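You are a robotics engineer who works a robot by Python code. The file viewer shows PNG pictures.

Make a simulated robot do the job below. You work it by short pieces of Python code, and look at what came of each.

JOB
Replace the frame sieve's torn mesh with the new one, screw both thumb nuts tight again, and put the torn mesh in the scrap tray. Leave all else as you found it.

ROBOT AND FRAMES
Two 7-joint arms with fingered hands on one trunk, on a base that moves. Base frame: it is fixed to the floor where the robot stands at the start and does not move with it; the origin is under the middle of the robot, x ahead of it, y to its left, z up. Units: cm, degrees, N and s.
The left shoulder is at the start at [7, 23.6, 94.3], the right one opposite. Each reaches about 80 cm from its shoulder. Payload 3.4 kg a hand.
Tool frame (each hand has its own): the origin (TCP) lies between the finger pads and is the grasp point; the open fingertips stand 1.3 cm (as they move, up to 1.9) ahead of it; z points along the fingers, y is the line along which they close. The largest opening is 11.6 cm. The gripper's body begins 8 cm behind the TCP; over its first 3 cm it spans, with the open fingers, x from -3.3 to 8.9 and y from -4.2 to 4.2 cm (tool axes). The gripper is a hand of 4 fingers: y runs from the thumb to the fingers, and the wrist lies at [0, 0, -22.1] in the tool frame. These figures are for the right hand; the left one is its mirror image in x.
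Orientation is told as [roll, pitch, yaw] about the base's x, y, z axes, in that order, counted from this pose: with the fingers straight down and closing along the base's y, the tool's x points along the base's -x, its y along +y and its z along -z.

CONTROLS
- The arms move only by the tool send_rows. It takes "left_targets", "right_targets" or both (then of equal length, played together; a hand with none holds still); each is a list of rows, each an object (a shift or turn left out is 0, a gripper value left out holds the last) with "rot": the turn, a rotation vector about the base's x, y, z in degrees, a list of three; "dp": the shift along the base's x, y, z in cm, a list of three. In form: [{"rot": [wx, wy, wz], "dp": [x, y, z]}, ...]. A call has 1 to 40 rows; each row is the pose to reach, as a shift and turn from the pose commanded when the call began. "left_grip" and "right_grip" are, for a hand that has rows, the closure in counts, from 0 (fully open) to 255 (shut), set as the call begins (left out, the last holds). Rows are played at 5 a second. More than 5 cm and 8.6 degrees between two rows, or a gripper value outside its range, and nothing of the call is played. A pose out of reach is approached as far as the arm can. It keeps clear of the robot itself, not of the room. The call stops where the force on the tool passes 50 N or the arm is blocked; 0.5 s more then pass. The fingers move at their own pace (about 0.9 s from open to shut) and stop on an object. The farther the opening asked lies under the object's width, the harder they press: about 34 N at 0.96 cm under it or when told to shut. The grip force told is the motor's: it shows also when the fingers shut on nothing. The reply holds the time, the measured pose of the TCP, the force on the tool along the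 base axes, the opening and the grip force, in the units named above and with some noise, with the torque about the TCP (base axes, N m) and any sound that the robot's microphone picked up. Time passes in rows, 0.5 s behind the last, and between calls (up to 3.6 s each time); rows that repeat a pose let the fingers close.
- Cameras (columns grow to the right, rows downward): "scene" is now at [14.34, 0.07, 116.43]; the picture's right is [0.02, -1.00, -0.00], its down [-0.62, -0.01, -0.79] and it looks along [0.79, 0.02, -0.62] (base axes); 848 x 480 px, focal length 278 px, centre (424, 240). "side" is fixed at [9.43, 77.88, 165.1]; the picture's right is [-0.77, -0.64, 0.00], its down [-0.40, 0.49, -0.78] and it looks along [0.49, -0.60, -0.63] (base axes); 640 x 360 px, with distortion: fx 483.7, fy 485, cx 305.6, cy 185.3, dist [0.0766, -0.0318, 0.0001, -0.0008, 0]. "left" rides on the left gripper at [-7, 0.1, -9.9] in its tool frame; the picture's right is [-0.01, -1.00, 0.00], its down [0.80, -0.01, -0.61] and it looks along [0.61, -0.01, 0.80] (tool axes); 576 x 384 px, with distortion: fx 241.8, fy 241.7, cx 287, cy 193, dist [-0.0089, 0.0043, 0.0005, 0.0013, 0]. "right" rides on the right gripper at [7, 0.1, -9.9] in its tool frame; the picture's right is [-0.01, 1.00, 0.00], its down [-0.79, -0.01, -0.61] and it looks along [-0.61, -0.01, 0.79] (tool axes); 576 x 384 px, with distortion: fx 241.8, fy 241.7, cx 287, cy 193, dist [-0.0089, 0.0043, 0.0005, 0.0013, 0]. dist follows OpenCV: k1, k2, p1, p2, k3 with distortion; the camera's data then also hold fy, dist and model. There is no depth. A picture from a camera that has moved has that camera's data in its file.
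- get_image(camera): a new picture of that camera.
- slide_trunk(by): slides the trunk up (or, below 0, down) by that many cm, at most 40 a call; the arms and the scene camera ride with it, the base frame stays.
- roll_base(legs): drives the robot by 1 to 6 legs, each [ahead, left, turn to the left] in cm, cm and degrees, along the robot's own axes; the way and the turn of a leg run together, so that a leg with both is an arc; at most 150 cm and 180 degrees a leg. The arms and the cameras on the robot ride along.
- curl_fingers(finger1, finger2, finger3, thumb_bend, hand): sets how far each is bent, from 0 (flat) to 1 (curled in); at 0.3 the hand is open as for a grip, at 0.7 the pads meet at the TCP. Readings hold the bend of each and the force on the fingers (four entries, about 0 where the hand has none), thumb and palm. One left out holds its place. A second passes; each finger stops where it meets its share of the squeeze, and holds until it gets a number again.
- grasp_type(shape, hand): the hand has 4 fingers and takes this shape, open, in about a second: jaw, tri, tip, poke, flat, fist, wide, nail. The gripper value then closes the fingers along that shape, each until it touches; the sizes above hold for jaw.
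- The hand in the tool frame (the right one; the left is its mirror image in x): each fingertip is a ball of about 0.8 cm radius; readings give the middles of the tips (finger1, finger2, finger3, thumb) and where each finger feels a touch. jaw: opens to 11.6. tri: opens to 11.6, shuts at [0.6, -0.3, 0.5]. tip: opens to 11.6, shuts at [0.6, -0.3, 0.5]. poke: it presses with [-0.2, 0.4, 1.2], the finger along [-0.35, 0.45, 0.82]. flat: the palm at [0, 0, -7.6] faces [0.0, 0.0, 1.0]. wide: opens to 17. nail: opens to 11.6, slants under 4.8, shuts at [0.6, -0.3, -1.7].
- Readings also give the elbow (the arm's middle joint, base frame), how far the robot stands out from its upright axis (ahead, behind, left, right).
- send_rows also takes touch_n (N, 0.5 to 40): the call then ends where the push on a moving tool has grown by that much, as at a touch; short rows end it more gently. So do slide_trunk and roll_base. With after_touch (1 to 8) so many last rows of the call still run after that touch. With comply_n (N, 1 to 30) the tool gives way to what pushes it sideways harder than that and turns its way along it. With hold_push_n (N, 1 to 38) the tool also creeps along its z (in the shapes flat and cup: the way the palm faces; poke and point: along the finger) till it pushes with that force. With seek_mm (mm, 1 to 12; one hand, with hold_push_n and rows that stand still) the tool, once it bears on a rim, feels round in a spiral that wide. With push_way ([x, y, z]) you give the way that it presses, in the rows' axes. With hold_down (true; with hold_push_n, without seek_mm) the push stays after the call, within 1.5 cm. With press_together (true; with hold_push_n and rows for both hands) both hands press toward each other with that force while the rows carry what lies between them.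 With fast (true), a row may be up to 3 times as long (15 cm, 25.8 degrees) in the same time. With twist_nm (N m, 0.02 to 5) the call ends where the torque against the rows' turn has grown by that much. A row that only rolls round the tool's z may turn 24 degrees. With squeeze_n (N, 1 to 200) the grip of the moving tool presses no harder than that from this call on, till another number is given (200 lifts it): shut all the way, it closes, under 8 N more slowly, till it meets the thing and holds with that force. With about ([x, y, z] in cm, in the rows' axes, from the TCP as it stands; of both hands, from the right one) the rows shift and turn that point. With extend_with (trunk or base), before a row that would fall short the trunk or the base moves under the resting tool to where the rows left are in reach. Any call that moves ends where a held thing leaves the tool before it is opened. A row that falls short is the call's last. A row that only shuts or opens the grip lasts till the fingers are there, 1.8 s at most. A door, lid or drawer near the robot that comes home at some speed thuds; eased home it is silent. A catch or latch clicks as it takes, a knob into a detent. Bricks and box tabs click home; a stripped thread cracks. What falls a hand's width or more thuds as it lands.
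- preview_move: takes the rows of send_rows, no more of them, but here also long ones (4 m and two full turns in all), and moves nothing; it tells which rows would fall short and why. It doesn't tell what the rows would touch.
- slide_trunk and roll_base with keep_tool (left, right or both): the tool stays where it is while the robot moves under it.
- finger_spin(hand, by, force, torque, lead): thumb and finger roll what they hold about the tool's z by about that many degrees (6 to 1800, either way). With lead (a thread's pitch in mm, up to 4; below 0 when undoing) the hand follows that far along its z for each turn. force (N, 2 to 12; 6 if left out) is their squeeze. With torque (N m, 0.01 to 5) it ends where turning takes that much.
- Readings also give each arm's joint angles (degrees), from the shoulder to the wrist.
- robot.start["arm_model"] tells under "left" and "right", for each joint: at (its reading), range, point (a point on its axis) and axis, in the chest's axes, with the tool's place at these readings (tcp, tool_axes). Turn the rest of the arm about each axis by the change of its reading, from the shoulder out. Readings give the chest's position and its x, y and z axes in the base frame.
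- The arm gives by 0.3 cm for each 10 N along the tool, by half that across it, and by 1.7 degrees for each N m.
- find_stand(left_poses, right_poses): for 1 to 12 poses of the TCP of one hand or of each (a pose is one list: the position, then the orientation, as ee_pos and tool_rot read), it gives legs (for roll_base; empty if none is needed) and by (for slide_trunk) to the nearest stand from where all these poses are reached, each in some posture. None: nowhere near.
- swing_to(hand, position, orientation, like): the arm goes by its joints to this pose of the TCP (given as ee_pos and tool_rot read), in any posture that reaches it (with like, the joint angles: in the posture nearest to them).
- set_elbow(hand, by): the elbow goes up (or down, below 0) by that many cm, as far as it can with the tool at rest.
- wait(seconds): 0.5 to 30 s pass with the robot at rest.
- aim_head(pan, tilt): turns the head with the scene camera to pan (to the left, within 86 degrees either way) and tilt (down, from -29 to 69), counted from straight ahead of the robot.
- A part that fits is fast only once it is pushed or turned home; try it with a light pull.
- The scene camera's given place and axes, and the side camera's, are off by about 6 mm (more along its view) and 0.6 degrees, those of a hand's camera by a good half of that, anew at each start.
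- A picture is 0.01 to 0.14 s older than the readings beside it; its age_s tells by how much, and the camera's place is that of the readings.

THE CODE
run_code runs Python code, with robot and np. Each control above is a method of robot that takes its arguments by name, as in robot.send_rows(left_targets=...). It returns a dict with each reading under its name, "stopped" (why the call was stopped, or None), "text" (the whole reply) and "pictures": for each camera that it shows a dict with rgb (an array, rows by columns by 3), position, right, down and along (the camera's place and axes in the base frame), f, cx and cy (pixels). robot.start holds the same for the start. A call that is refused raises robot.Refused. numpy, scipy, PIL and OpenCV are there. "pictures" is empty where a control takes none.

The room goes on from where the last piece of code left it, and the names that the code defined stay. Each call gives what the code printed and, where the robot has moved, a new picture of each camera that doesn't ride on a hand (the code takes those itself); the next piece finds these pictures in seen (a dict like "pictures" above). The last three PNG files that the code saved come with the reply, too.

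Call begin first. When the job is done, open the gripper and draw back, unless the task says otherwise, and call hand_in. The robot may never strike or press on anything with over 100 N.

Request:
begin()

```text
The code runs in /workdir/runs/start0.
clock: 0.0
left_ee_pos: [34.35, 5.59, 101.66]
left_tool_rot: [0.1, 0.1, 0.0]
left_ft_force: [0.5, -0.3, 0.0]
left_wrist_torque: [0.01, 0.01, -0.04]
left_width: 11.6
left_finger_force: 0.2
left_shape: jaw
left_bend: [0.3, 0.3, 0.3, 0.3]
left_finger forces: [0.0, 0.0, 0.1, 0.1, 0.0, 0.1]
left_fingertips: [[-1.91, 6.64, 0.53], [1.99, 6.63, 0.48], [1.87, -6.62, 0.5], [-1.86, -6.6, 0.56]]
left_joint angles: [123.5, 23.4, -73.1, 93.0, -54.3, 115.2, -7.4]
left_elbow: [28.65, 31.93, 109.67]
right_ee_pos: [35.24, -33.06, 95.24]
right_tool_rot: [0.1, 0.1, 0.0]
right_ft_force: [0.2, -0.2, 0.1]
right_wrist_torque: [-0.02, 0.0, 0.0]
right_width: 11.59
right_finger_force: 0.0
right_shape: jaw
right_bend: [0.3, 0.3, 0.3, 0.3]
right_finger forces: [0.1, 0.1, 0.1, 0.0, 0.0, 0.0]
right_fingertips: [[1.92, 6.56, 0.5], [-1.96, 6.62, 0.43], [-1.86, -6.59, 0.55], [1.89, -6.61, 0.51]]
right_joint angles: [151.4, 72.1, -114.8, 110.5, -60.3, 115.3, 131.2]
right_elbow: [13.25, -48.85, 103.23]
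trunk travel left (down, up): [-45.0, 49.0]
robot x, y, heading: [0.09, -0.03, 0.0]
stands out: [43.9, 26.3, 38.7, 55.9]
chest position: [0.17, -0.09, 94.34]
chest axes: [[1.0, 0.0, -0.0021], [0.0, 1.0, 0.001], [0.0021, -0.001, 1.0]]
head pan, tilt: [1.2, 38.0]
at 0 s; pictures: scene, side
```

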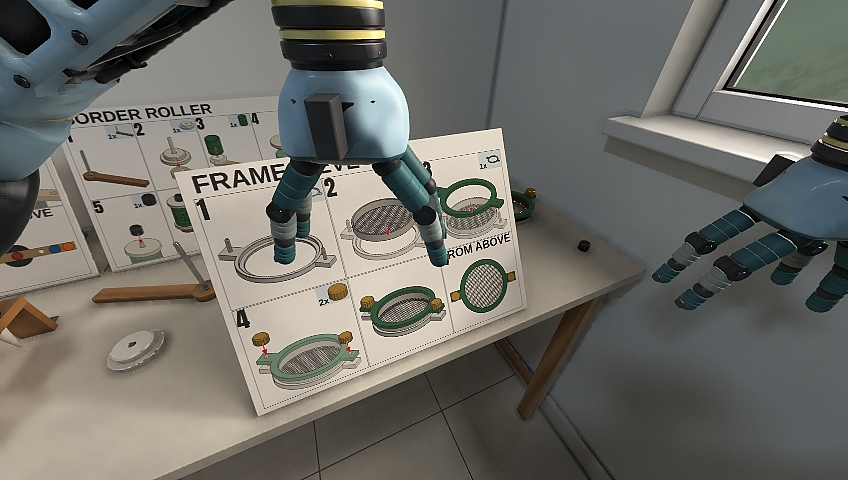

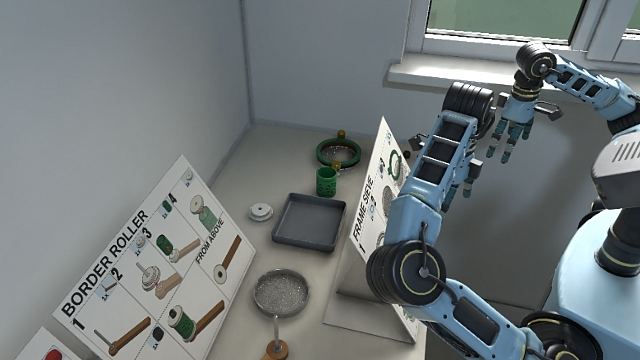

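```python
from PIL import Image
import cv2, json
def save(img,name,scale=2,crop=None):
    a=img['rgb'] if isinstance(img,dict) else img
    if crop: a=a[crop[1]:crop[3],crop[0]:crop[2]]
    a=cv2.resize(np.ascontiguousarray(a),None,fx=scale,fy=scale,interpolation=cv2.INTER_CUBIC)
    Image.fromarray(a).save(name)
st=robot.start
print(st.keys())
for k,v in st['pictures'].items():
    print(k,{a:b for a,b in v.items() if a!='rgb'})
print(st['arm_model'])
save(st['pictures']['scene'],'a.png',3,(160,110,620,430))
save(st['pictures']['side'],'b.png',4,(220,100,450,360))
```

```text
dict_keys(['stopped', 'text', 'clock', 'left_ee_pos', 'left_tool_rot', 'left_ft_force', 'left_wrist_torque', 'left_width', 'left_finger_force', 'left_shape', 'left_bend', 'left_finger forces', 'left_fingertips', 'left_joint angles', 'left_elbow', 'right_ee_pos', 'right_tool_rot', 'right_ft_force', 'right_wrist_torque', 'right_width', 'right_finger_force', 'right_shape', 'right_bend', 'right_finger forces', 'right_fingertips', 'right_joint angles', 'right_elbow', 'trunk travel left (down, up)', 'robot x, y, heading', 'stands out', 'chest position', 'chest axes', 'head pan, tilt', 'pictures', 'arm_model'])
scene {'position': array([1.4340e+01, 7.0000e-02, 1.1643e+02]), 'right': array([ 0.0204, -0.9998, -0.0011]), 'down': array([-0.6169, -0.0117, -0.787 ]), 'along': array([ 0.7868,  0.0167, -0.617 ]), 'f': 277.8, 'cx': 424.0, 'cy': 240.0, 'age_s': 0.045}
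right {'position': array([ 28.46, -33.12, 105.23]), 'right': array([0.0087, 1.    , 0.0015]), 'down': array([ 0.7964, -0.0078,  0.6048]), 'along': array([ 0.6047, -0.0041, -0.7964]), 'f': 241.8, 'cx': 287.0, 'cy': 193.0, 'fy': 241.7, 'dist': array([-0.0089,  0.0043,  0.0005,  0.0013,  0.    ]), 'model': 'radial', 'age_s': 0.037}
left {'position': array([ 41.38,   5.71, 111.6 ]), 'right': array([ 0.0103, -1.    , -0.0021]), 'down': array([-0.7943, -0.0094,  0.6074]), 'along': array([-0.6074, -0.0046, -0.7943]), 'f': 241.8, 'cx': 287.0, 'cy': 193.0, 'fy': 241.7, 'dist': array([-0.0089,  0.0043,  0.0005,  0.0013,  0.    ]), 'model': 'radial', 'age_s': 0.036}
side {'position': array([  9.43,  77.88, 165.1 ]), 'right': array([-0.7718, -0.6358,  0.    ]), 'down': array([-0.4007,  0.4864, -0.7765]), 'along': array([ 0.4937, -0.5993, -0.6302]), 'f': 483.7, 'cx': 305.6, 'cy': 185.3, 'fy': 485.0, 'dist': array([ 0.0766, -0.0318,  0.0001, -0.0008,  0.    ]), 'model': 'radial', 'age_s': 0.077}
{'left': {'at': [123.47, 23.4, -73.07, 93.03, -54.28, 115.15, -7.37], 'range': [[-66.0, 170.0], [-23.0, 147.0], [-147.0, 147.0], [2.0, 144.0], [-164.0, 164.0], [-115.0, 115.0], [-172.0, 172.0]], 'point': [[6.8, 17.01, 0.01], [6.8, 23.7, 0.0], [13.07, 26.97, 4.16], [28.16, 32.07, 15.18], [31.48, 24.36, 20.84], [33.85, 5.84, 29.63], [33.87, 5.83, 24.13]], 'axis': [[0.0, -1.0, 0.001], [-0.5533, 0.0008, 0.833], [-0.7645, -0.3977, -0.5073], [0.6256, -0.268, -0.7327], [-0.1148, 0.8973, -0.4262], [0.9917, 0.1283, 0.003], [-0.0031, 0.001, 1.0]], 'slides': [False, False, False, False, False, False, False], 'tcp': [33.92, 5.82, 7.49], 'tool_axes': [[-1.0, -0.0001, -0.0031], [-0.0001, 1.0, -0.001], [0.0031, -0.001, -1.0]]}, 'right': {'at': [151.42, 72.05, -114.8, 110.49, -60.28, 115.27, 131.15], 'range':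 [[-66.0, 170.0], [-23.0, 147.0], [-147.0, 147.0], [2.0, 144.0], [-164.0, 164.0], [-115.0, 115.0], [-172.0, 172.0]], 'point': [[6.8, -16.82, 0.04], [6.8, -23.51, 0.05], [8.01, -31.32, 2.28], [13.05, -48.72, 9.09], [20.83, -45.21, 14.54], [34.86, -32.92, 23.38], [34.87, -32.93, 17.88]], 'axis': [[0.0, -1.0, 0.001], [0.8791, -0.0005, -0.4766], [0.1468, -0.9511, 0.2719], [-0.6079, 0.13, 0.7833], [0.6795, 0.5955, 0.4285], [-0.6581, 0.753, -0.0028], [0.0032, -0.0009, -1.0]], 'slides': [False, False, False, False, False, False, False], 'tcp': [34.93, -32.94, 1.24], 'tool_axes': [[-1.0, 0.0, -0.0032], [0.0, 1.0, -0.0009], [0.0032, -0.0009, -1.0]]}}
at 0 s; pictures: a.png, b.png
```

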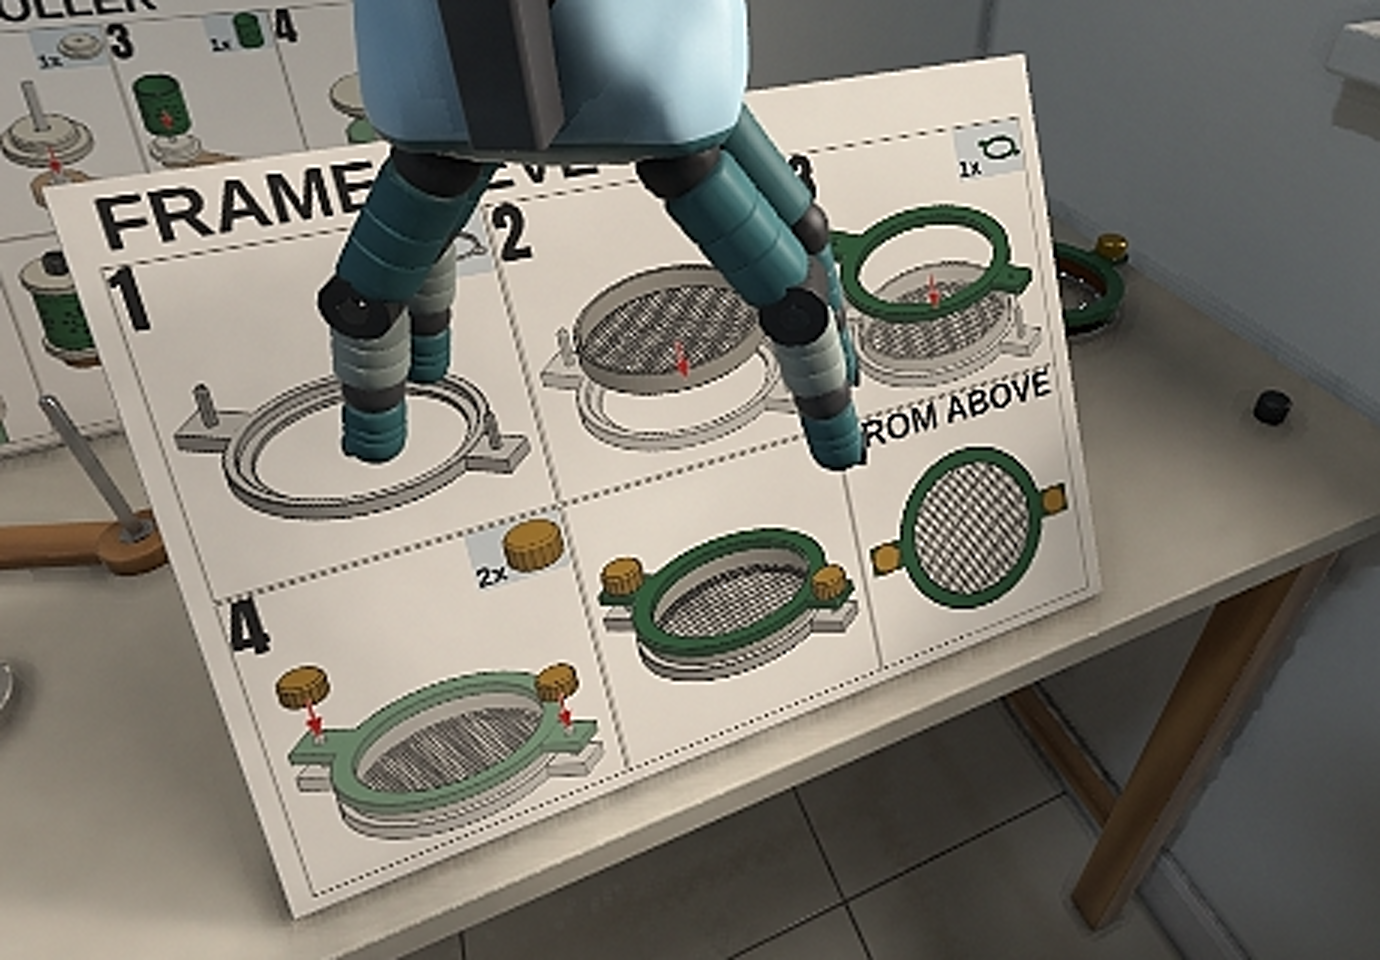

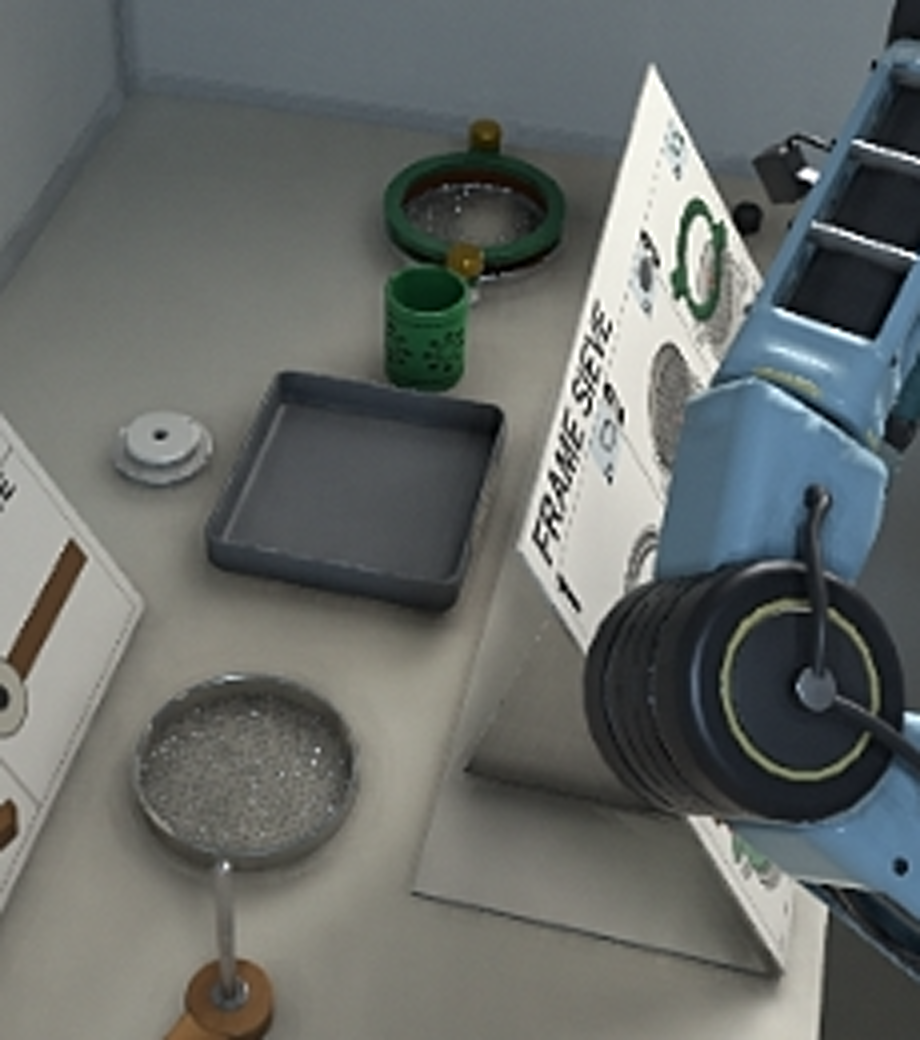

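```python
def ray(c,u,v):
    if 'dist' in c:
        K=np.array([[c['f'],0,c['cx']],[0,c.get('fy',c['f']),c['cy']],[0,0,1]])
        p=cv2.undistortPoints(np.array([[[u,v]]],float),K,np.array(c['dist'],float))[0,0]
    else:
        p=((u-c['cx'])/c['f'],(v-c['cy'])/c['f'])
    d=np.array(c['along'])+p[0]*np.array(c['right'])+p[1]*np.array(c['down'])
    return np.array(c['position'],float),d/np.linalg.norm(d)
def onz(c,u,v,z):
    o,d=ray(c,u,v); return o+d*(z-o[2])/d[2]
def tri(*obs):
    A=np.zeros((3,3));b=np.zeros(3);rs=[]
    for c,u,v in obs:
        o,d=ray(c,u,v);M=np.eye(3)-np.outer(d,d);A+=M;b+=M@o;rs.append((o,M))
    p=np.linalg.solve(A,b)
    return p,[round(float(np.linalg.norm(M@(p-o))),2) for o,M in rs]
def proj(c,P):
    P=np.atleast_2d(np.array(P,float))-np.array(c['position'])
    X=np.stack([P@c['right'],P@c['down'],P@c['along']],1)
    K=np.array([[c['f'],0,c['cx']],[0,c.get('fy',c['f']),c['cy']],[0,0,1]])
    d=np.array(c.get('dist',np.zeros(5)),float)
    return cv2.projectPoints(X,np.zeros(3),np.zeros(3),K,d)[0][:,0]
np.set_printoptions(precision=2,suppress=True,linewidth=160)
sc=st['pictures']['scene'];sd=st['pictures']['side']
print('knob',tri((sc,583.5,245.5),(sd,407,154.5)))
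print('nut far',tri((sc,530.5,192),(sd,341,133.5)))
print('board top right',tri((sc,501.5,128.5),(sd,383,116)))
print('board top left',tri((sc,175.5,172),(sd,350,236.5)))
print('board bot left',tri((sc,258,415.5),(sd,415,343.5)))
print('rod top',tri((sc,176,243),(sd,275.5,315)))
save(st['pictures']['left'],'a.png',2);save(st['pictures']['right'],'b.png',2)
```

```text
knob (array([ 61.65, -33.67,  79.2 ]), [0.8, 0.8])
nut far (array([ 82.16, -27.73,  81.11]), [0.94, 0.94])
board top right (array([ 59.09, -11.34, 104.07]), [0.69, 0.69])
board top left (array([ 41.45,  26.57, 104.37]), [0.44, 0.44])
board bot left (array([27.81, 20.64, 78.71]), [0.41, 0.41])
rod top (array([47.96, 39.4 , 89.64]), [0.64, 0.64])
at 0 s; pictures: a.png, b.png
```

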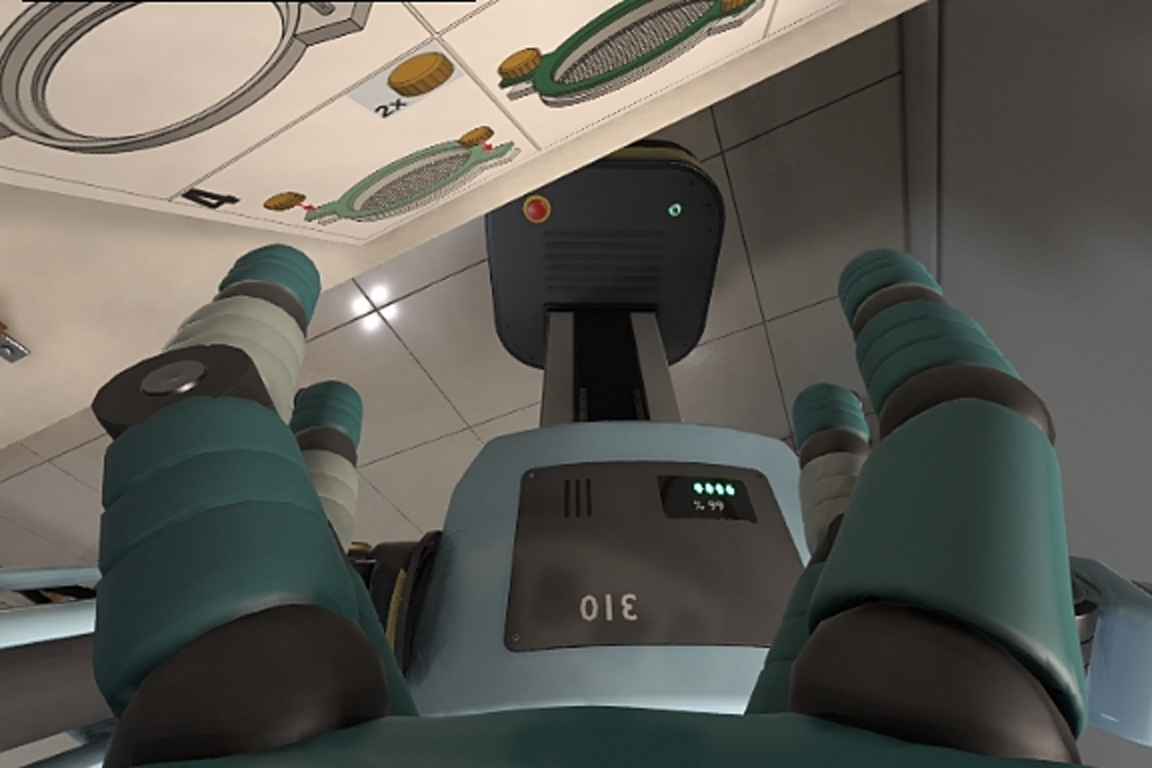

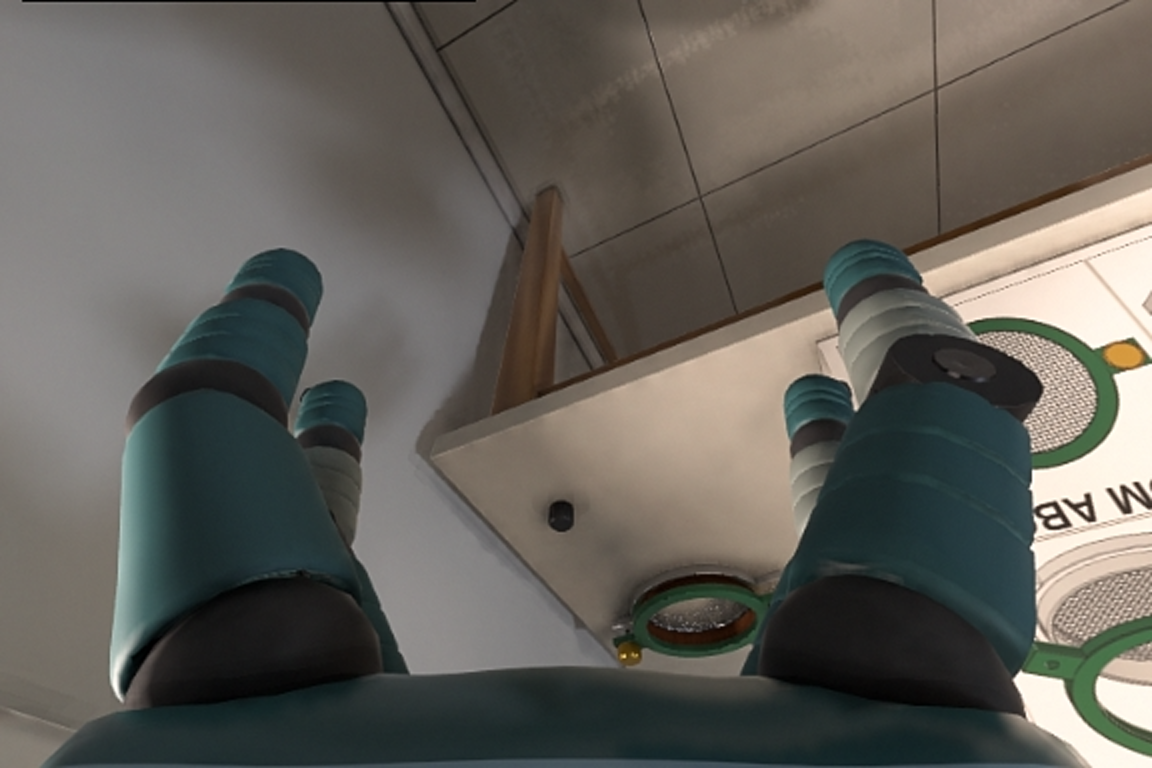

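```python
def show(r,keys=None):
    for k in keys or ['stopped','clock','left_ee_pos','left_tool_rot','left_ft_force','left_width','right_ee_pos','right_tool_rot','right_ft_force','right_width','left_elbow','right_elbow','robot x, y, heading','chest position','trunk travel left (down, up)']:
        if k in r: print(k,r[k])
r=robot.slide_trunk(by=30)
show(r)
im=robot.get_image(camera='right')
print(im.keys())
```

```text
stopped None
clock 4.2
left_ee_pos [34.39, 5.51, 131.62]
left_tool_rot [0.1, 0.1, 0.0]
left_ft_force [0.7, 1.1, -0.2]
left_width 11.6
right_ee_pos [35.35, -33.15, 125.28]
right_tool_rot [0.1, 0.1, 0.0]
right_ft_force [-0.5, -0.5, 0.9]
right_width 11.59
left_elbow [28.63, 31.81, 139.37]
right_elbow [13.33, -48.83, 133.36]
robot x, y, heading [0.09, -0.03, 0.0]
chest position [0.26, -0.16, 124.22]
trunk travel left (down, up) [-75.0, 19.0]
dict_keys(['stopped', 'text', 'taken', 'pictures'])
at 4 s; pictures: scene, side
```

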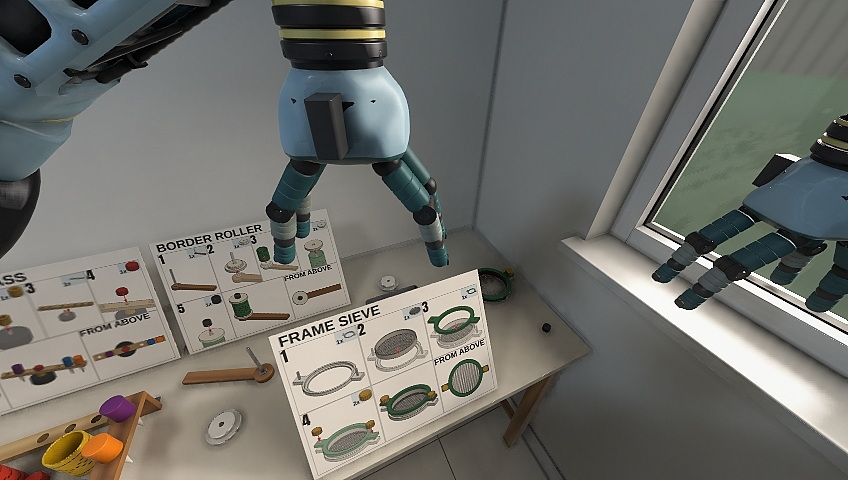

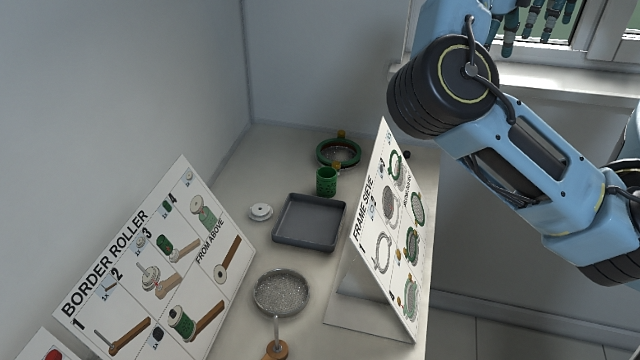

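```python
def pic(cam):
    return robot.get_image(camera=cam)['pictures'][cam]
s1=seen['scene'];d1=seen['side']
save(s1,'a.png',5,(260,255,530,480))
robot.aim_head(pan=-50,tilt=60); p1=pic('scene'); save(p1,'b.png',1.5)
robot.aim_head(pan=55,tilt=55); p2=pic('scene'); save(p2,'c.png',1.5)
robot.aim_head(pan=0,tilt=60)
```

```text
at 10 s; pictures: scene, side, a.png, b.png, c.png
```

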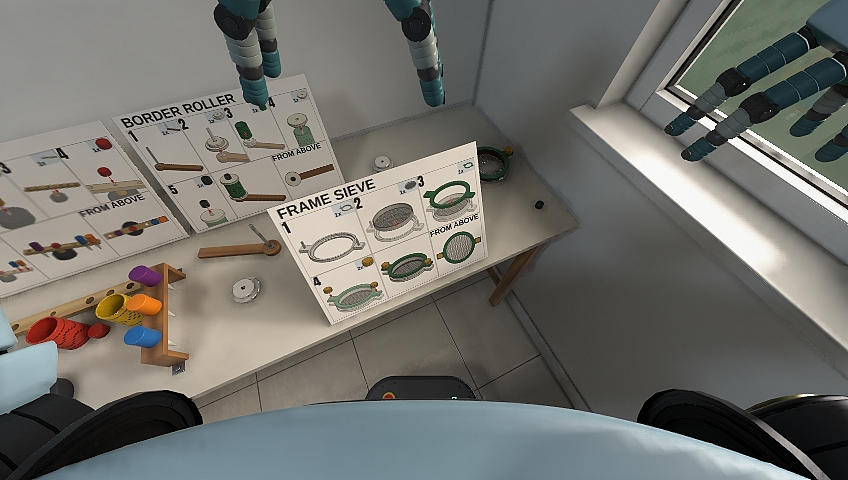

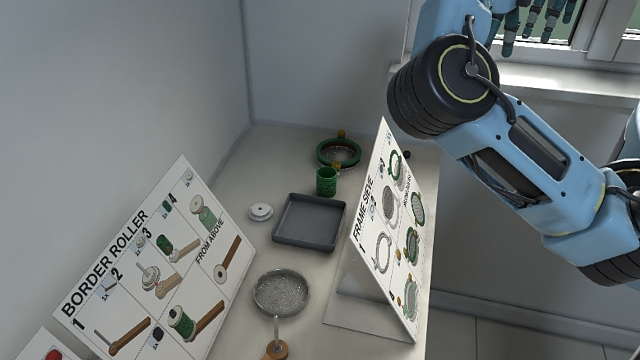

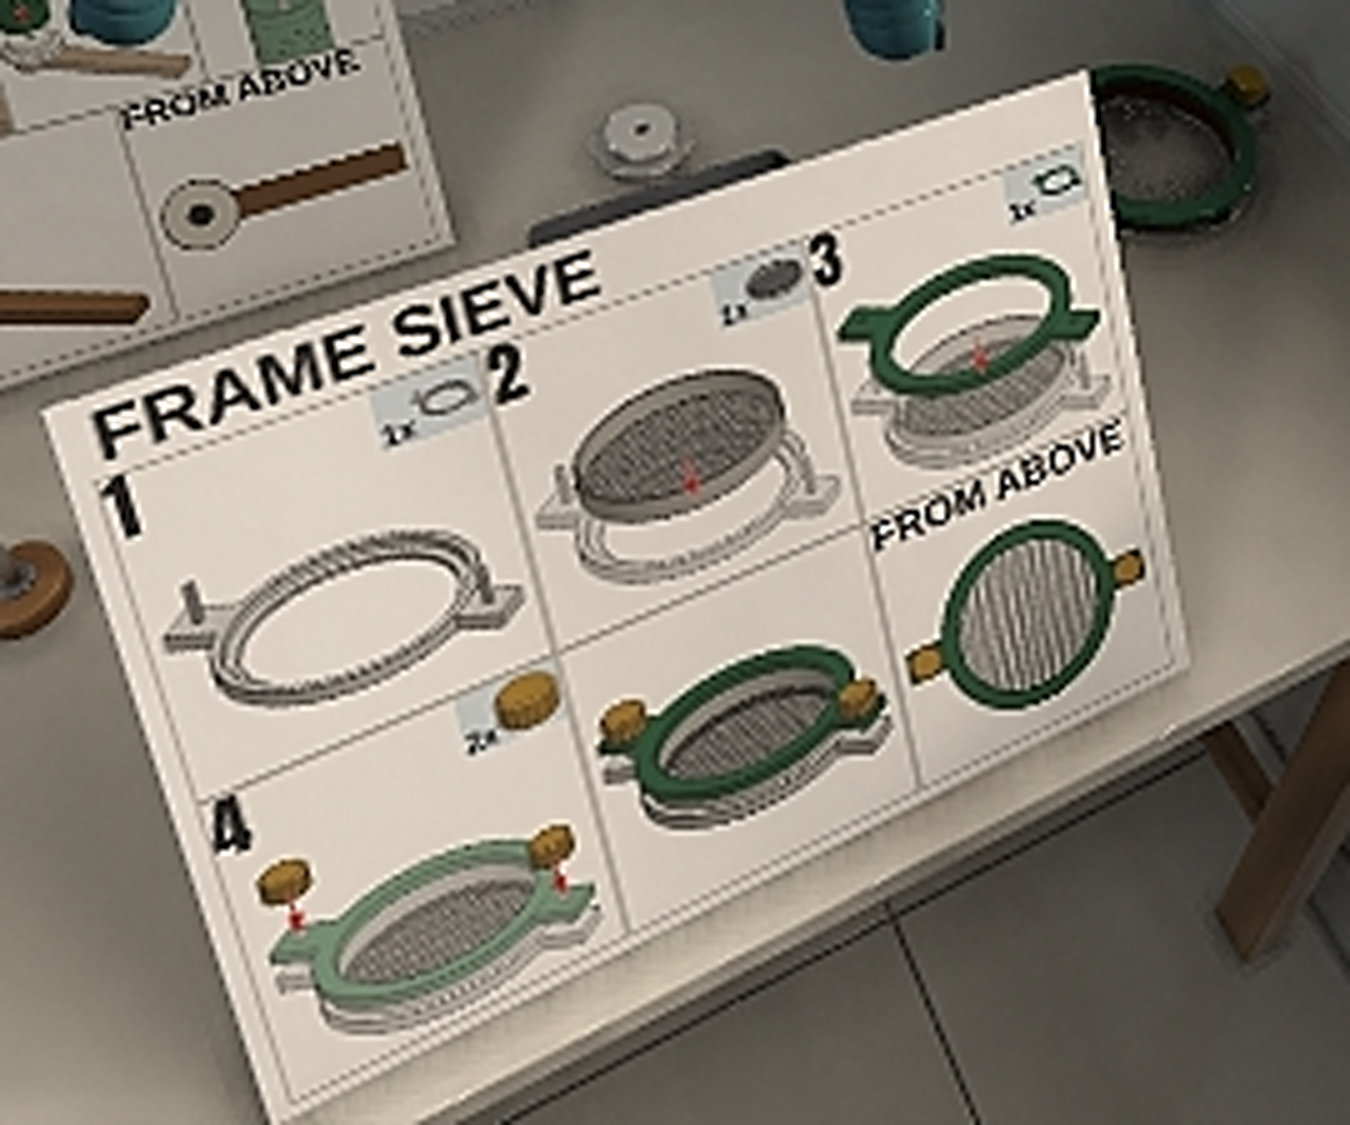

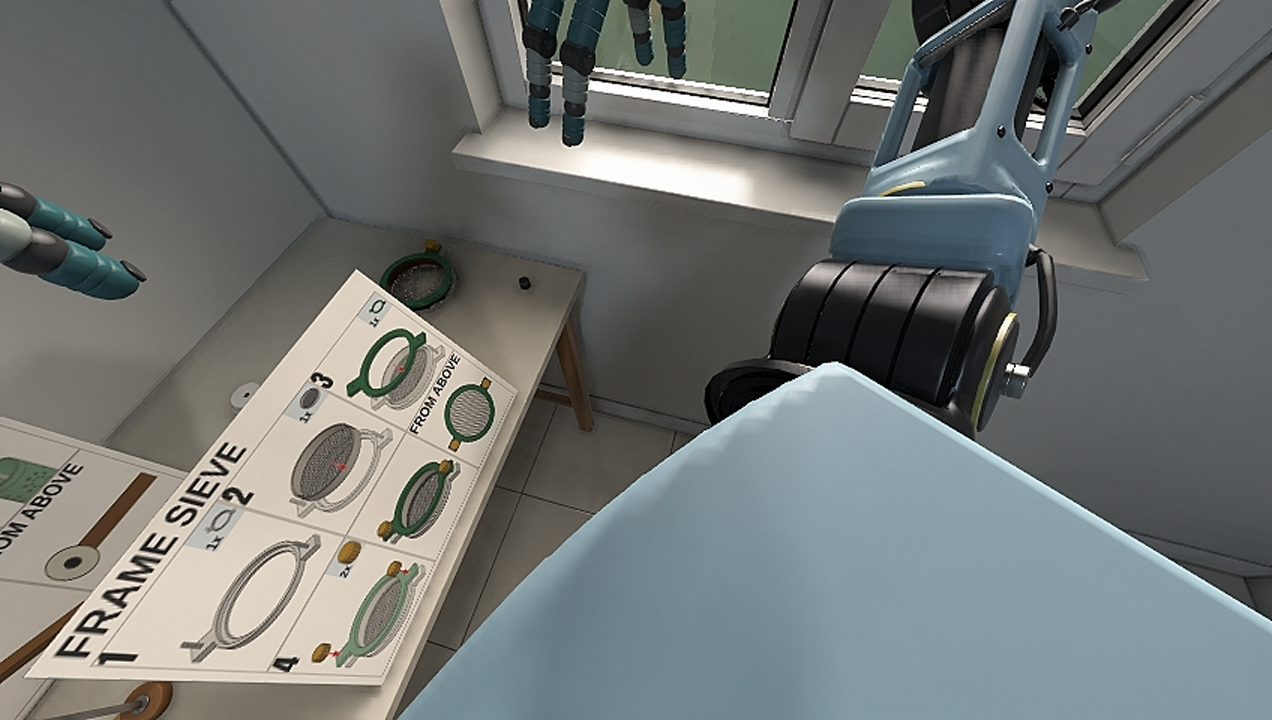

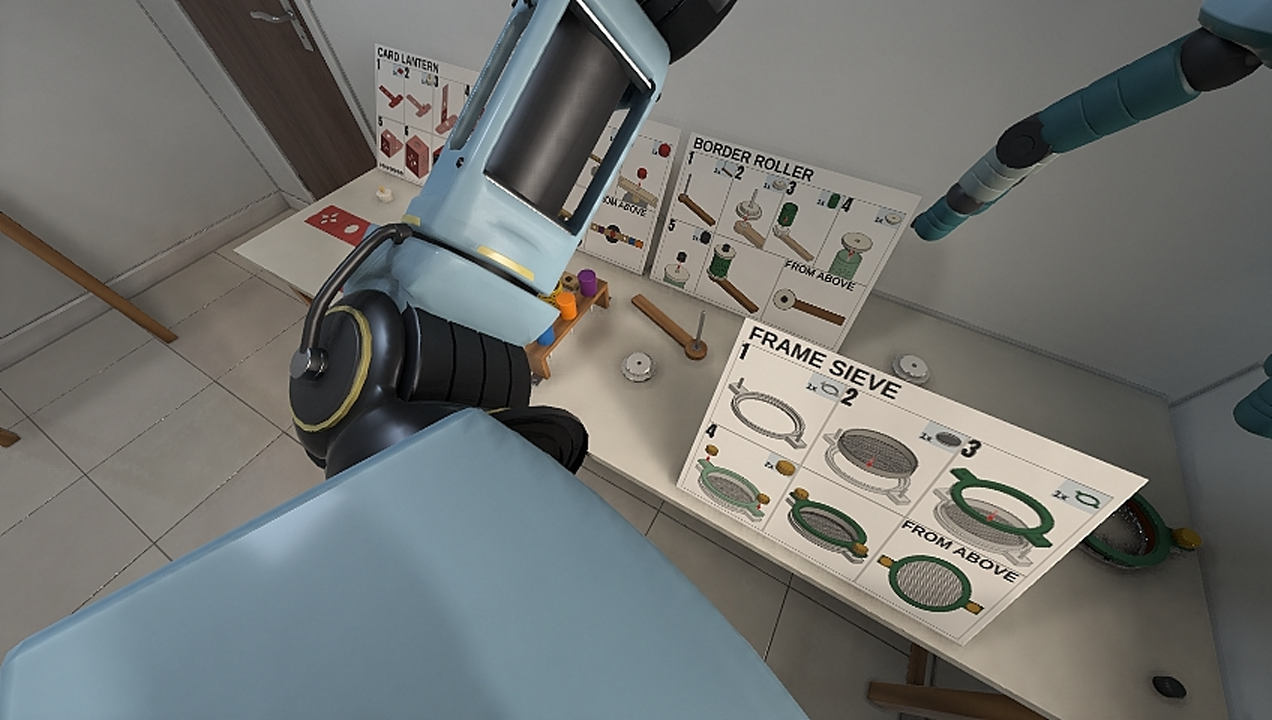

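```python
s2=seen['scene']
print('table FR corner',tri((sc,645,272),(s1,594,349),(s2,580,224),(p1,584/1.5,273/1.5)))
print('back corner',tri((s1,473,232),(s2,475,103),(sd,252,123),(p1,328/1.5,217/1.5),(p2,1170/1.5,403/1.5)))
print('knob',tri((sc,583.5,245.5),(s1,546.5,327.5),(s2,539.5,204.5),(sd,407,154.5)))
print('knob',tri((sc,583.5,245.5),(s1,546.5,327.5),(s2,539.5,204.5)))
print('board TR',tri((sc,501.5,128.5),(s1,477.5,269),(sd,383,116)))
print('board TL',tri((sc,175.5,172),(s1,268,337),(sd,350,236.5)))
print('board BR',tri((sc,526,308),(s1,498,388)))
print('board BL',tri((sc,258,415.5),(s1,315,480),(sd,415,343.5)))
print('sill',tri((sc,607,119),(s1,561,240),(s2,569,111),(sd,390,66)))
for n,(c,u,v) in dict(e1=(s2,200,393),e2=(s2,400,305),e3=(s2,580,224),tray1=(sd,290,193),tray2=(sd,346,202),tray3=(sd,334,246),tray4=(sd,272,234),mesh=(sd,281.5,292),sieve=(sd,339,152),cup=(sd,327,171),wash=(sd,260,209),nearnut=(sd,336.5,165),foot1=(sd,323.5,323),foot2=(sd,415,343.5)).items():
    print(n,onz(c,u,v,78),onz(c,u,v,81))
```

```text
table FR corner (array([ 56.92, -45.35,  75.4 ]), [0.17, 0.47, 0.37, 0.64])
back corner (array([111.98, -19.25,  76.58]), [1.64, 0.7, 1.67, 1.08, 0.62])
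knob (array([ 61.11, -33.23,  79.41]), [0.6, 0.18, 0.35, 1.05])
knob (array([ 61.75, -33.7 ,  78.18]), [0.13, 0.05, 0.18])
board TR (array([ 58.67, -10.98, 104.14]), [0.55, 0.39, 0.89])
board TL (array([ 41.18,  26.77, 104.45]), [0.36, 0.49, 0.64])
board BR (array([ 45.22, -16.93,  77.52]), [0.04, 0.04])
board BL (array([27.6 , 20.71, 78.78]), [0.25, 0.38, 0.59])
sill (array([ 71.13, -34.13, 102.87]), [1.11, 0.52, 0.96, 2.48])
e1 [13.56 46.04 78.  ] [13.5  43.91 81.  ]
e2 [31.93  5.63 78.  ] [31.02  5.36 81.  ]
e3 [ 54.92 -43.83  78.  ] [ 52.96 -41.82  81.  ]
tray1 [78.87  0.47 78.  ] [76.48  3.13 81.  ]
tray2 [64.52 -6.4  78.  ] [62.62 -3.5  81.  ]
tray3 [57.14  8.92 78.  ] [55.5  11.29 81.  ]
tray4 [71.8  15.59 78.  ] [69.65 17.73 81.  ]
mesh [57.77 27.69 78.  ] [56.1  29.42 81.  ]
sieve [ 80.08 -24.26  78.  ] [ 77.64 -20.75  81.  ]
cup [ 77.03 -14.16  78.  ] [ 74.71 -10.99  81.  ]
wash [80.72 10.65 78.  ] [78.26 12.97 81.  ]
nearnut [ 76.63 -18.33  78.  ] [ 74.32 -15.02  81.  ]
foot1 [45.55 28.1  78.  ] [44.3  29.81 81.  ]
foot2 [28.38 20.06 78.  ] [27.72 22.05 81.  ]
at 10 s; pictures: none, as the robot has not moved
```

```python
TH=np.radians(25.0); O=np.array([56.0,-44.6])
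U=np.array([np.cos(TH),np.sin(TH)]);V=np.array([-np.sin(TH),np.cos(TH)])
def T(p):
    p=np.array(p,float);d=p[:2]-O
    return np.array([d@U,d@V]+list(p[2:]))
def B(p):
    p=np.array(p,float)
    return np.array(list(O+p[0]*U+p[1]*V)+list(p[2:]))
l1=pic('left');r1=pic('right')
save(l1,'a.png',2);save(r1,'b.png',2)
```

```text
at 10 s; pictures: a.png, b.png
```

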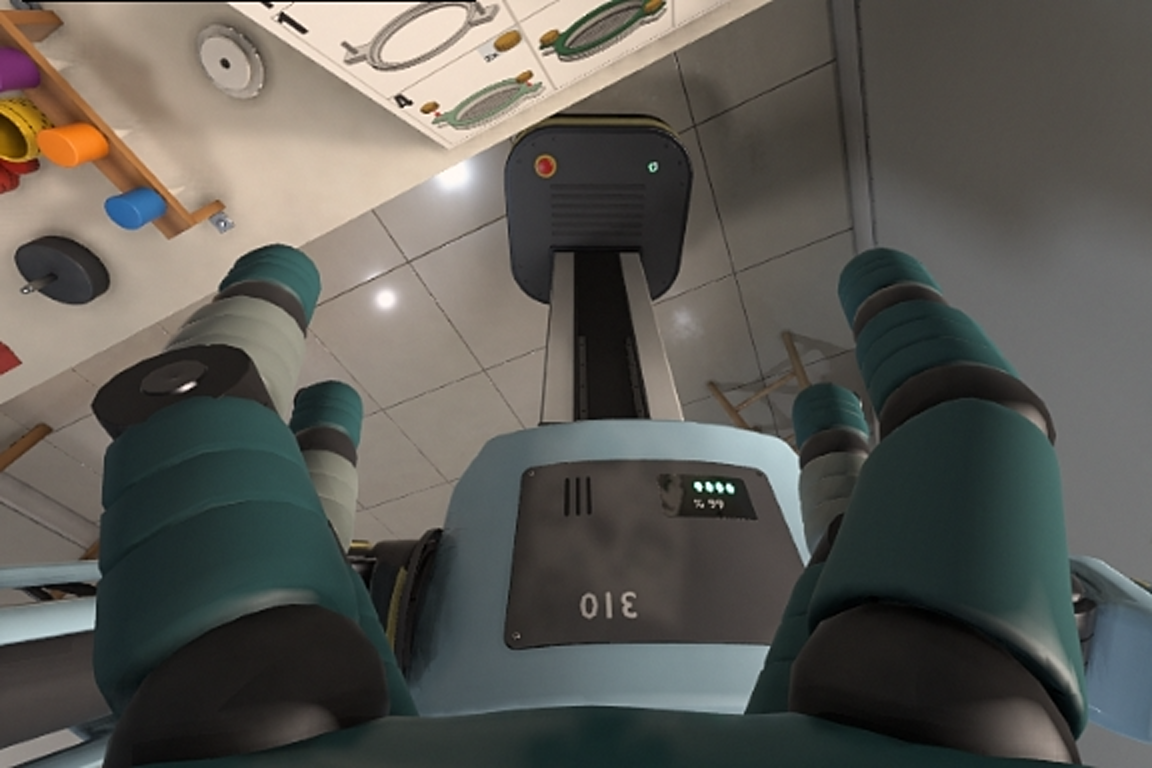

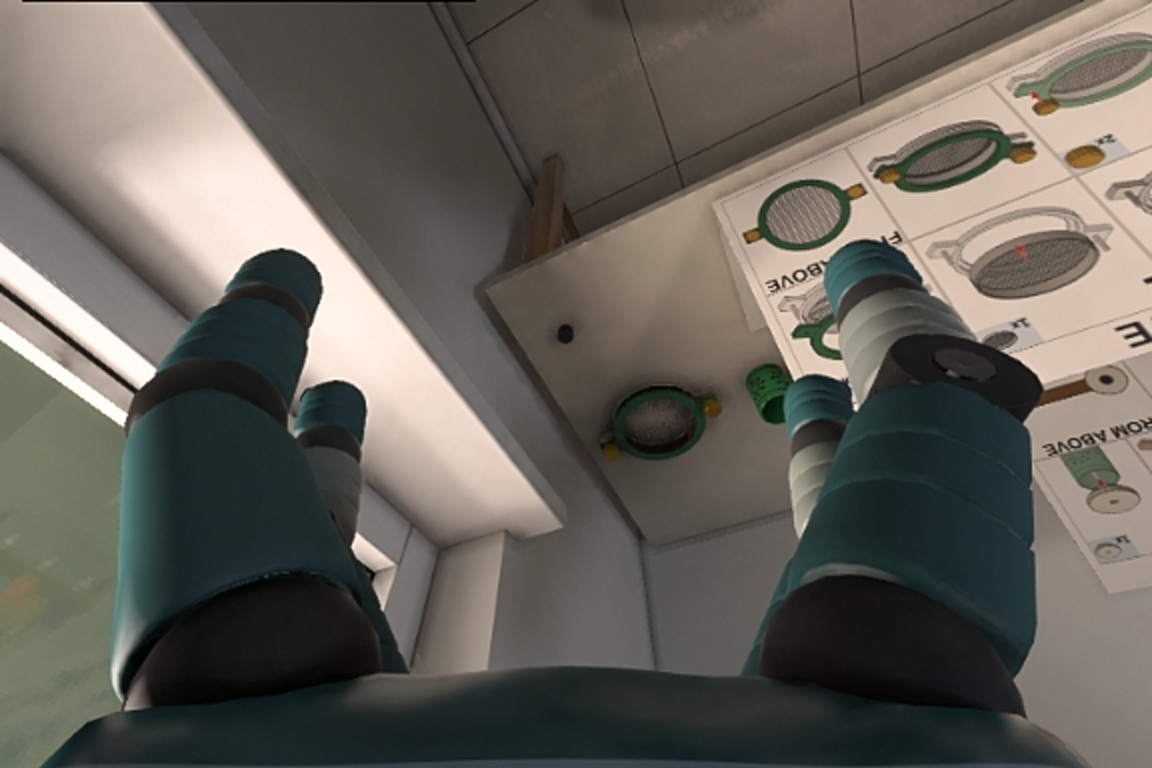

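```python
l0=st['pictures']['left'];r0=st['pictures']['right']
print('col L',tri((l0,274,156),(l1,276.5,126)))
print('col R',tri((l0,328.5,156),(l1,319.5,126)))
print('estop',tri((l0,268.5,104),(l1,272.5,83)))
for nm,(u,v) in dict(front=(300,58),sideL=(252,85),sideR=(346,85)).items(): print(nm,onz(l1,u,v,18))
o,d=ray(l1,300,210); print('chest bottom ray',[ (o+d*(x-o[0])/d[0]) for x in (12,10,8,5)])
o,d=ray(l1,300,322); print('panel top ray',[ (o+d*(x-o[0])/d[0]) for x in (12,10,8,5)])
def tt(*o):
    p,e=tri(*o);return T(p),e
print('far nut',tt((r0,315,327),(r1,306,226),(sc,530.5,192),(s1,509,270.5),(sd,341,133.5)))
print('near nut',tt((r1,356,204),(sd,336.5,165)))
print('corner',tt((r0,216,228.5),(r1,243,144),(s1,594,349)))
print('knob',tt((r0,280.5,257.5),(r1,282.5,167),(s1,546.5,327.5)))
print('sill',tt((r1,281,263),(s1,561,240),(sc,607,119)))
print('back corner',tt((r1,322,272),(s1,473,232),(sd,252,123)))
print('sill edge',[T(onz(r1,u,v,102)) for u,v in [(281,263),(200,152),(90,4)]])
def pose(u,v,z,yaw): 
    p=B([u,v,z]); return [float(p[0]),float(p[1]),float(p[2]),0,0,yaw]
print(robot.find_stand(right_poses=[pose(31,4,81,115),pose(29,19,81,115),pose(31,41,82,25),pose(32,65,78,25)]))
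```

```text
col L (array([-5.06, 10.53, 26.87]), [0.02, 0.02])
col R (array([ -4.65, -10.77,  27.26]), [0.13, 0.13])
estop (array([13.89, 12.26, 22.83]), [0.05, 0.05])
front [23.47 -0.22 18.  ]
sideL [11.78 22.35 18.  ]
sideR [ 12.2 -22.8  18. ]
chest bottom ray [array([ 12.  ,   3.06, 108.39]), array([ 10.  ,   2.88, 106.14]), array([  8.  ,   2.7 , 103.88]), array([  5.  ,   2.43, 100.49])]
panel top ray [array([ 12.  ,   3.9 , 128.25]), array([ 10.  ,   3.77, 127.35]), array([  8.  ,   3.65, 126.44]), array([  5.  ,   3.47, 125.08])]
far nut (array([30.8 ,  4.55, 81.3 ]), [0.4, 0.19, 0.95, 0.63, 0.95])
near nut (array([28.63, 20.8 , 82.06]), [0.28, 0.28])
corner (array([-0.22,  0.27, 78.11]), [0.24, 0.11, 0.28])
knob (array([10.28,  6.53, 78.08]), [0.54, 0.23, 0.71])
sill (array([ 19.53,   1.65, 101.4 ]), [0.42, 0.36, 0.06])
back corner (array([62.  , -1.24, 76.3 ]), [0.44, 1.88, 1.44])
sill edge [array([ 19.44,   1.74, 102.  ]), array([-10.34,   2.72, 102.  ]), array([-29.99,   3.13, 102.  ])]
{'stopped': None, 'text': 'legs: [[30.0, 7.5, 0.0], [0.0, 0.0, 30.0]]\nby: 0.0', 'legs': [[30.0, 7.5, 0.0], [0.0, 0.0, 30.0]], 'by': 0.0, 'pictures': {}}
at 10 s; pictures: scene, side
```

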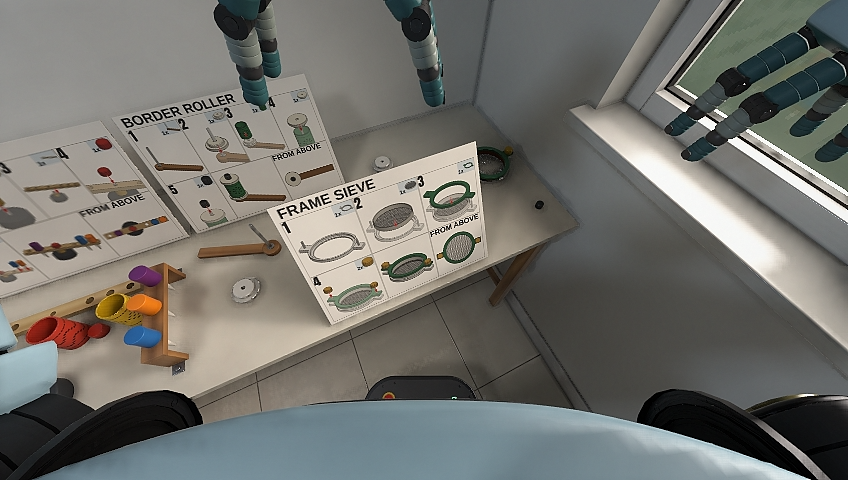

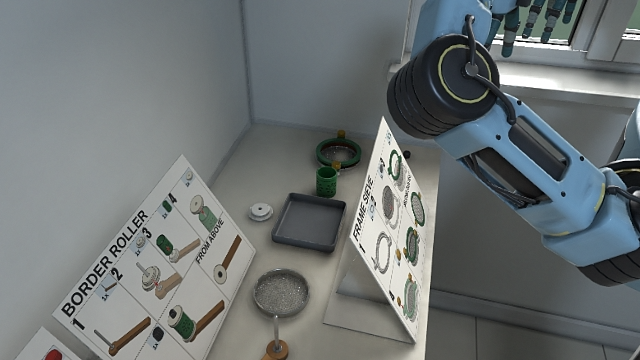

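```python
from scipy.spatial.transform import Rotation as Rot
R0=np.diag([-1.,1,-1])
def Rm(rpy): return Rot.from_euler('xyz',rpy,degrees=True).as_matrix()@R0
def rpy(R): return Rot.from_matrix(R@R0).as_euler('xyz',degrees=True)
S={}
def upd(r):
    for k,v in r.items():
        if k not in('pictures',): S[k]=v
    return r
upd(robot.wait(seconds=0.5))
def cur(h): return np.array(S[h+'_ee_pos'],float),Rm(S[h+'_tool_rot'])
def mkrows(h,pos=None,R=None,step=3.0,astep=6.0,n=None):
    p0,Rc=cur(h)
    dp=np.zeros(3) if pos is None else np.array(pos,float)-p0
    rv=np.zeros(3) if R is None else Rot.from_matrix(R@Rc.T).as_rotvec(degrees=True)
    n=n or max(1,int(np.ceil(max(np.linalg.norm(dp)/step,np.linalg.norm(rv)/astep))))
    return [{'dp':(dp*(i+1)/n).tolist(),'rot':(rv*(i+1)/n).tolist()} for i in range(n)]
AM=st['arm_model']
def fk(h,q=None,chest=None,axes=None):
    m=AM[h]; q=np.array(S[h+'_joint angles'] if q is None else q,float)
    chest=np.array(S['chest position'] if chest is None else chest);C=np.array(S['chest axes'] if axes is None else axes).T
    R=np.eye(3);t=np.zeros(3);pts=[];axs=[]
    for i in range(7):
        p=R@np.array(m['point'][i])+t;a=R@np.array(m['axis'][i]);a/=np.linalg.norm(a)
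        pts.append(p);axs.append(a)
        Q=Rot.from_rotvec(a*np.radians(q[i]-m['at'][i])).as_matrix()
        R=Q@R;t=Q@(t-p)+p
    tcp=R@np.array(m['tcp'])+t;Rt=R@np.array(m['tool_axes']).T
    return np.array([C@p+chest for p in pts]),np.array([C@a for a in axs]),C@tcp+chest,C@Rt
for h in('left','right'): print(fk(h)[2],S[h+'_ee_pos'],fk(h)[0][3],S[h+'_elbow'])
pv=robot.preview_move(right_targets=mkrows('right',[38,-16,120],Rm([0,0,10])))
print(pv)
pv=robot.preview_move(left_targets=mkrows('left',[35,22,122],Rm([0,0,0])))
print(pv)
```

```text
[ 34.1    5.64 131.75] [34.41, 5.52, 131.68] [ 28.42  31.86 139.4 ] [28.63, 31.81, 139.37]
[ 35.13 -33.1  125.41] [35.35, -33.23, 125.24] [ 13.31 -48.87 133.25] [13.33, -48.83, 133.36]
{'stopped': None, 'text': 'every row is in reach\nright fingertips at the last pose, as now bent (base frame): [[34.9, -9.6, 119.7], [38.6, -9.0, 119.7], [40.9, -22.0, 119.7], [37.2, -22.6, 119.7]]', 'every row is in reach': '', 'right fingertips at the last pose, as now bent (base frame)': [[34.9, -9.6, 119.7], [38.6, -9.0, 119.7], [40.9, -22.0, 119.7], [37.2, -22.6, 119.7]], 'pictures': {}}
{'stopped': None, 'text': 'every row is in reach\nleft fingertips at the last pose, as now bent (base frame): [[36.7, 28.8, 121.5], [32.9, 28.8, 121.5], [32.9, 15.6, 121.5], [36.7, 15.6, 121.5]]', 'every row is in reach': '', 'left fingertips at the last pose, as now bent (base frame)': [[36.7, 28.8, 121.5], [32.9, 28.8, 121.5], [32.9, 15.6, 121.5], [36.7, 15.6, 121.5]], 'pictures': {}}
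at 10 s; pictures: scene, side
```

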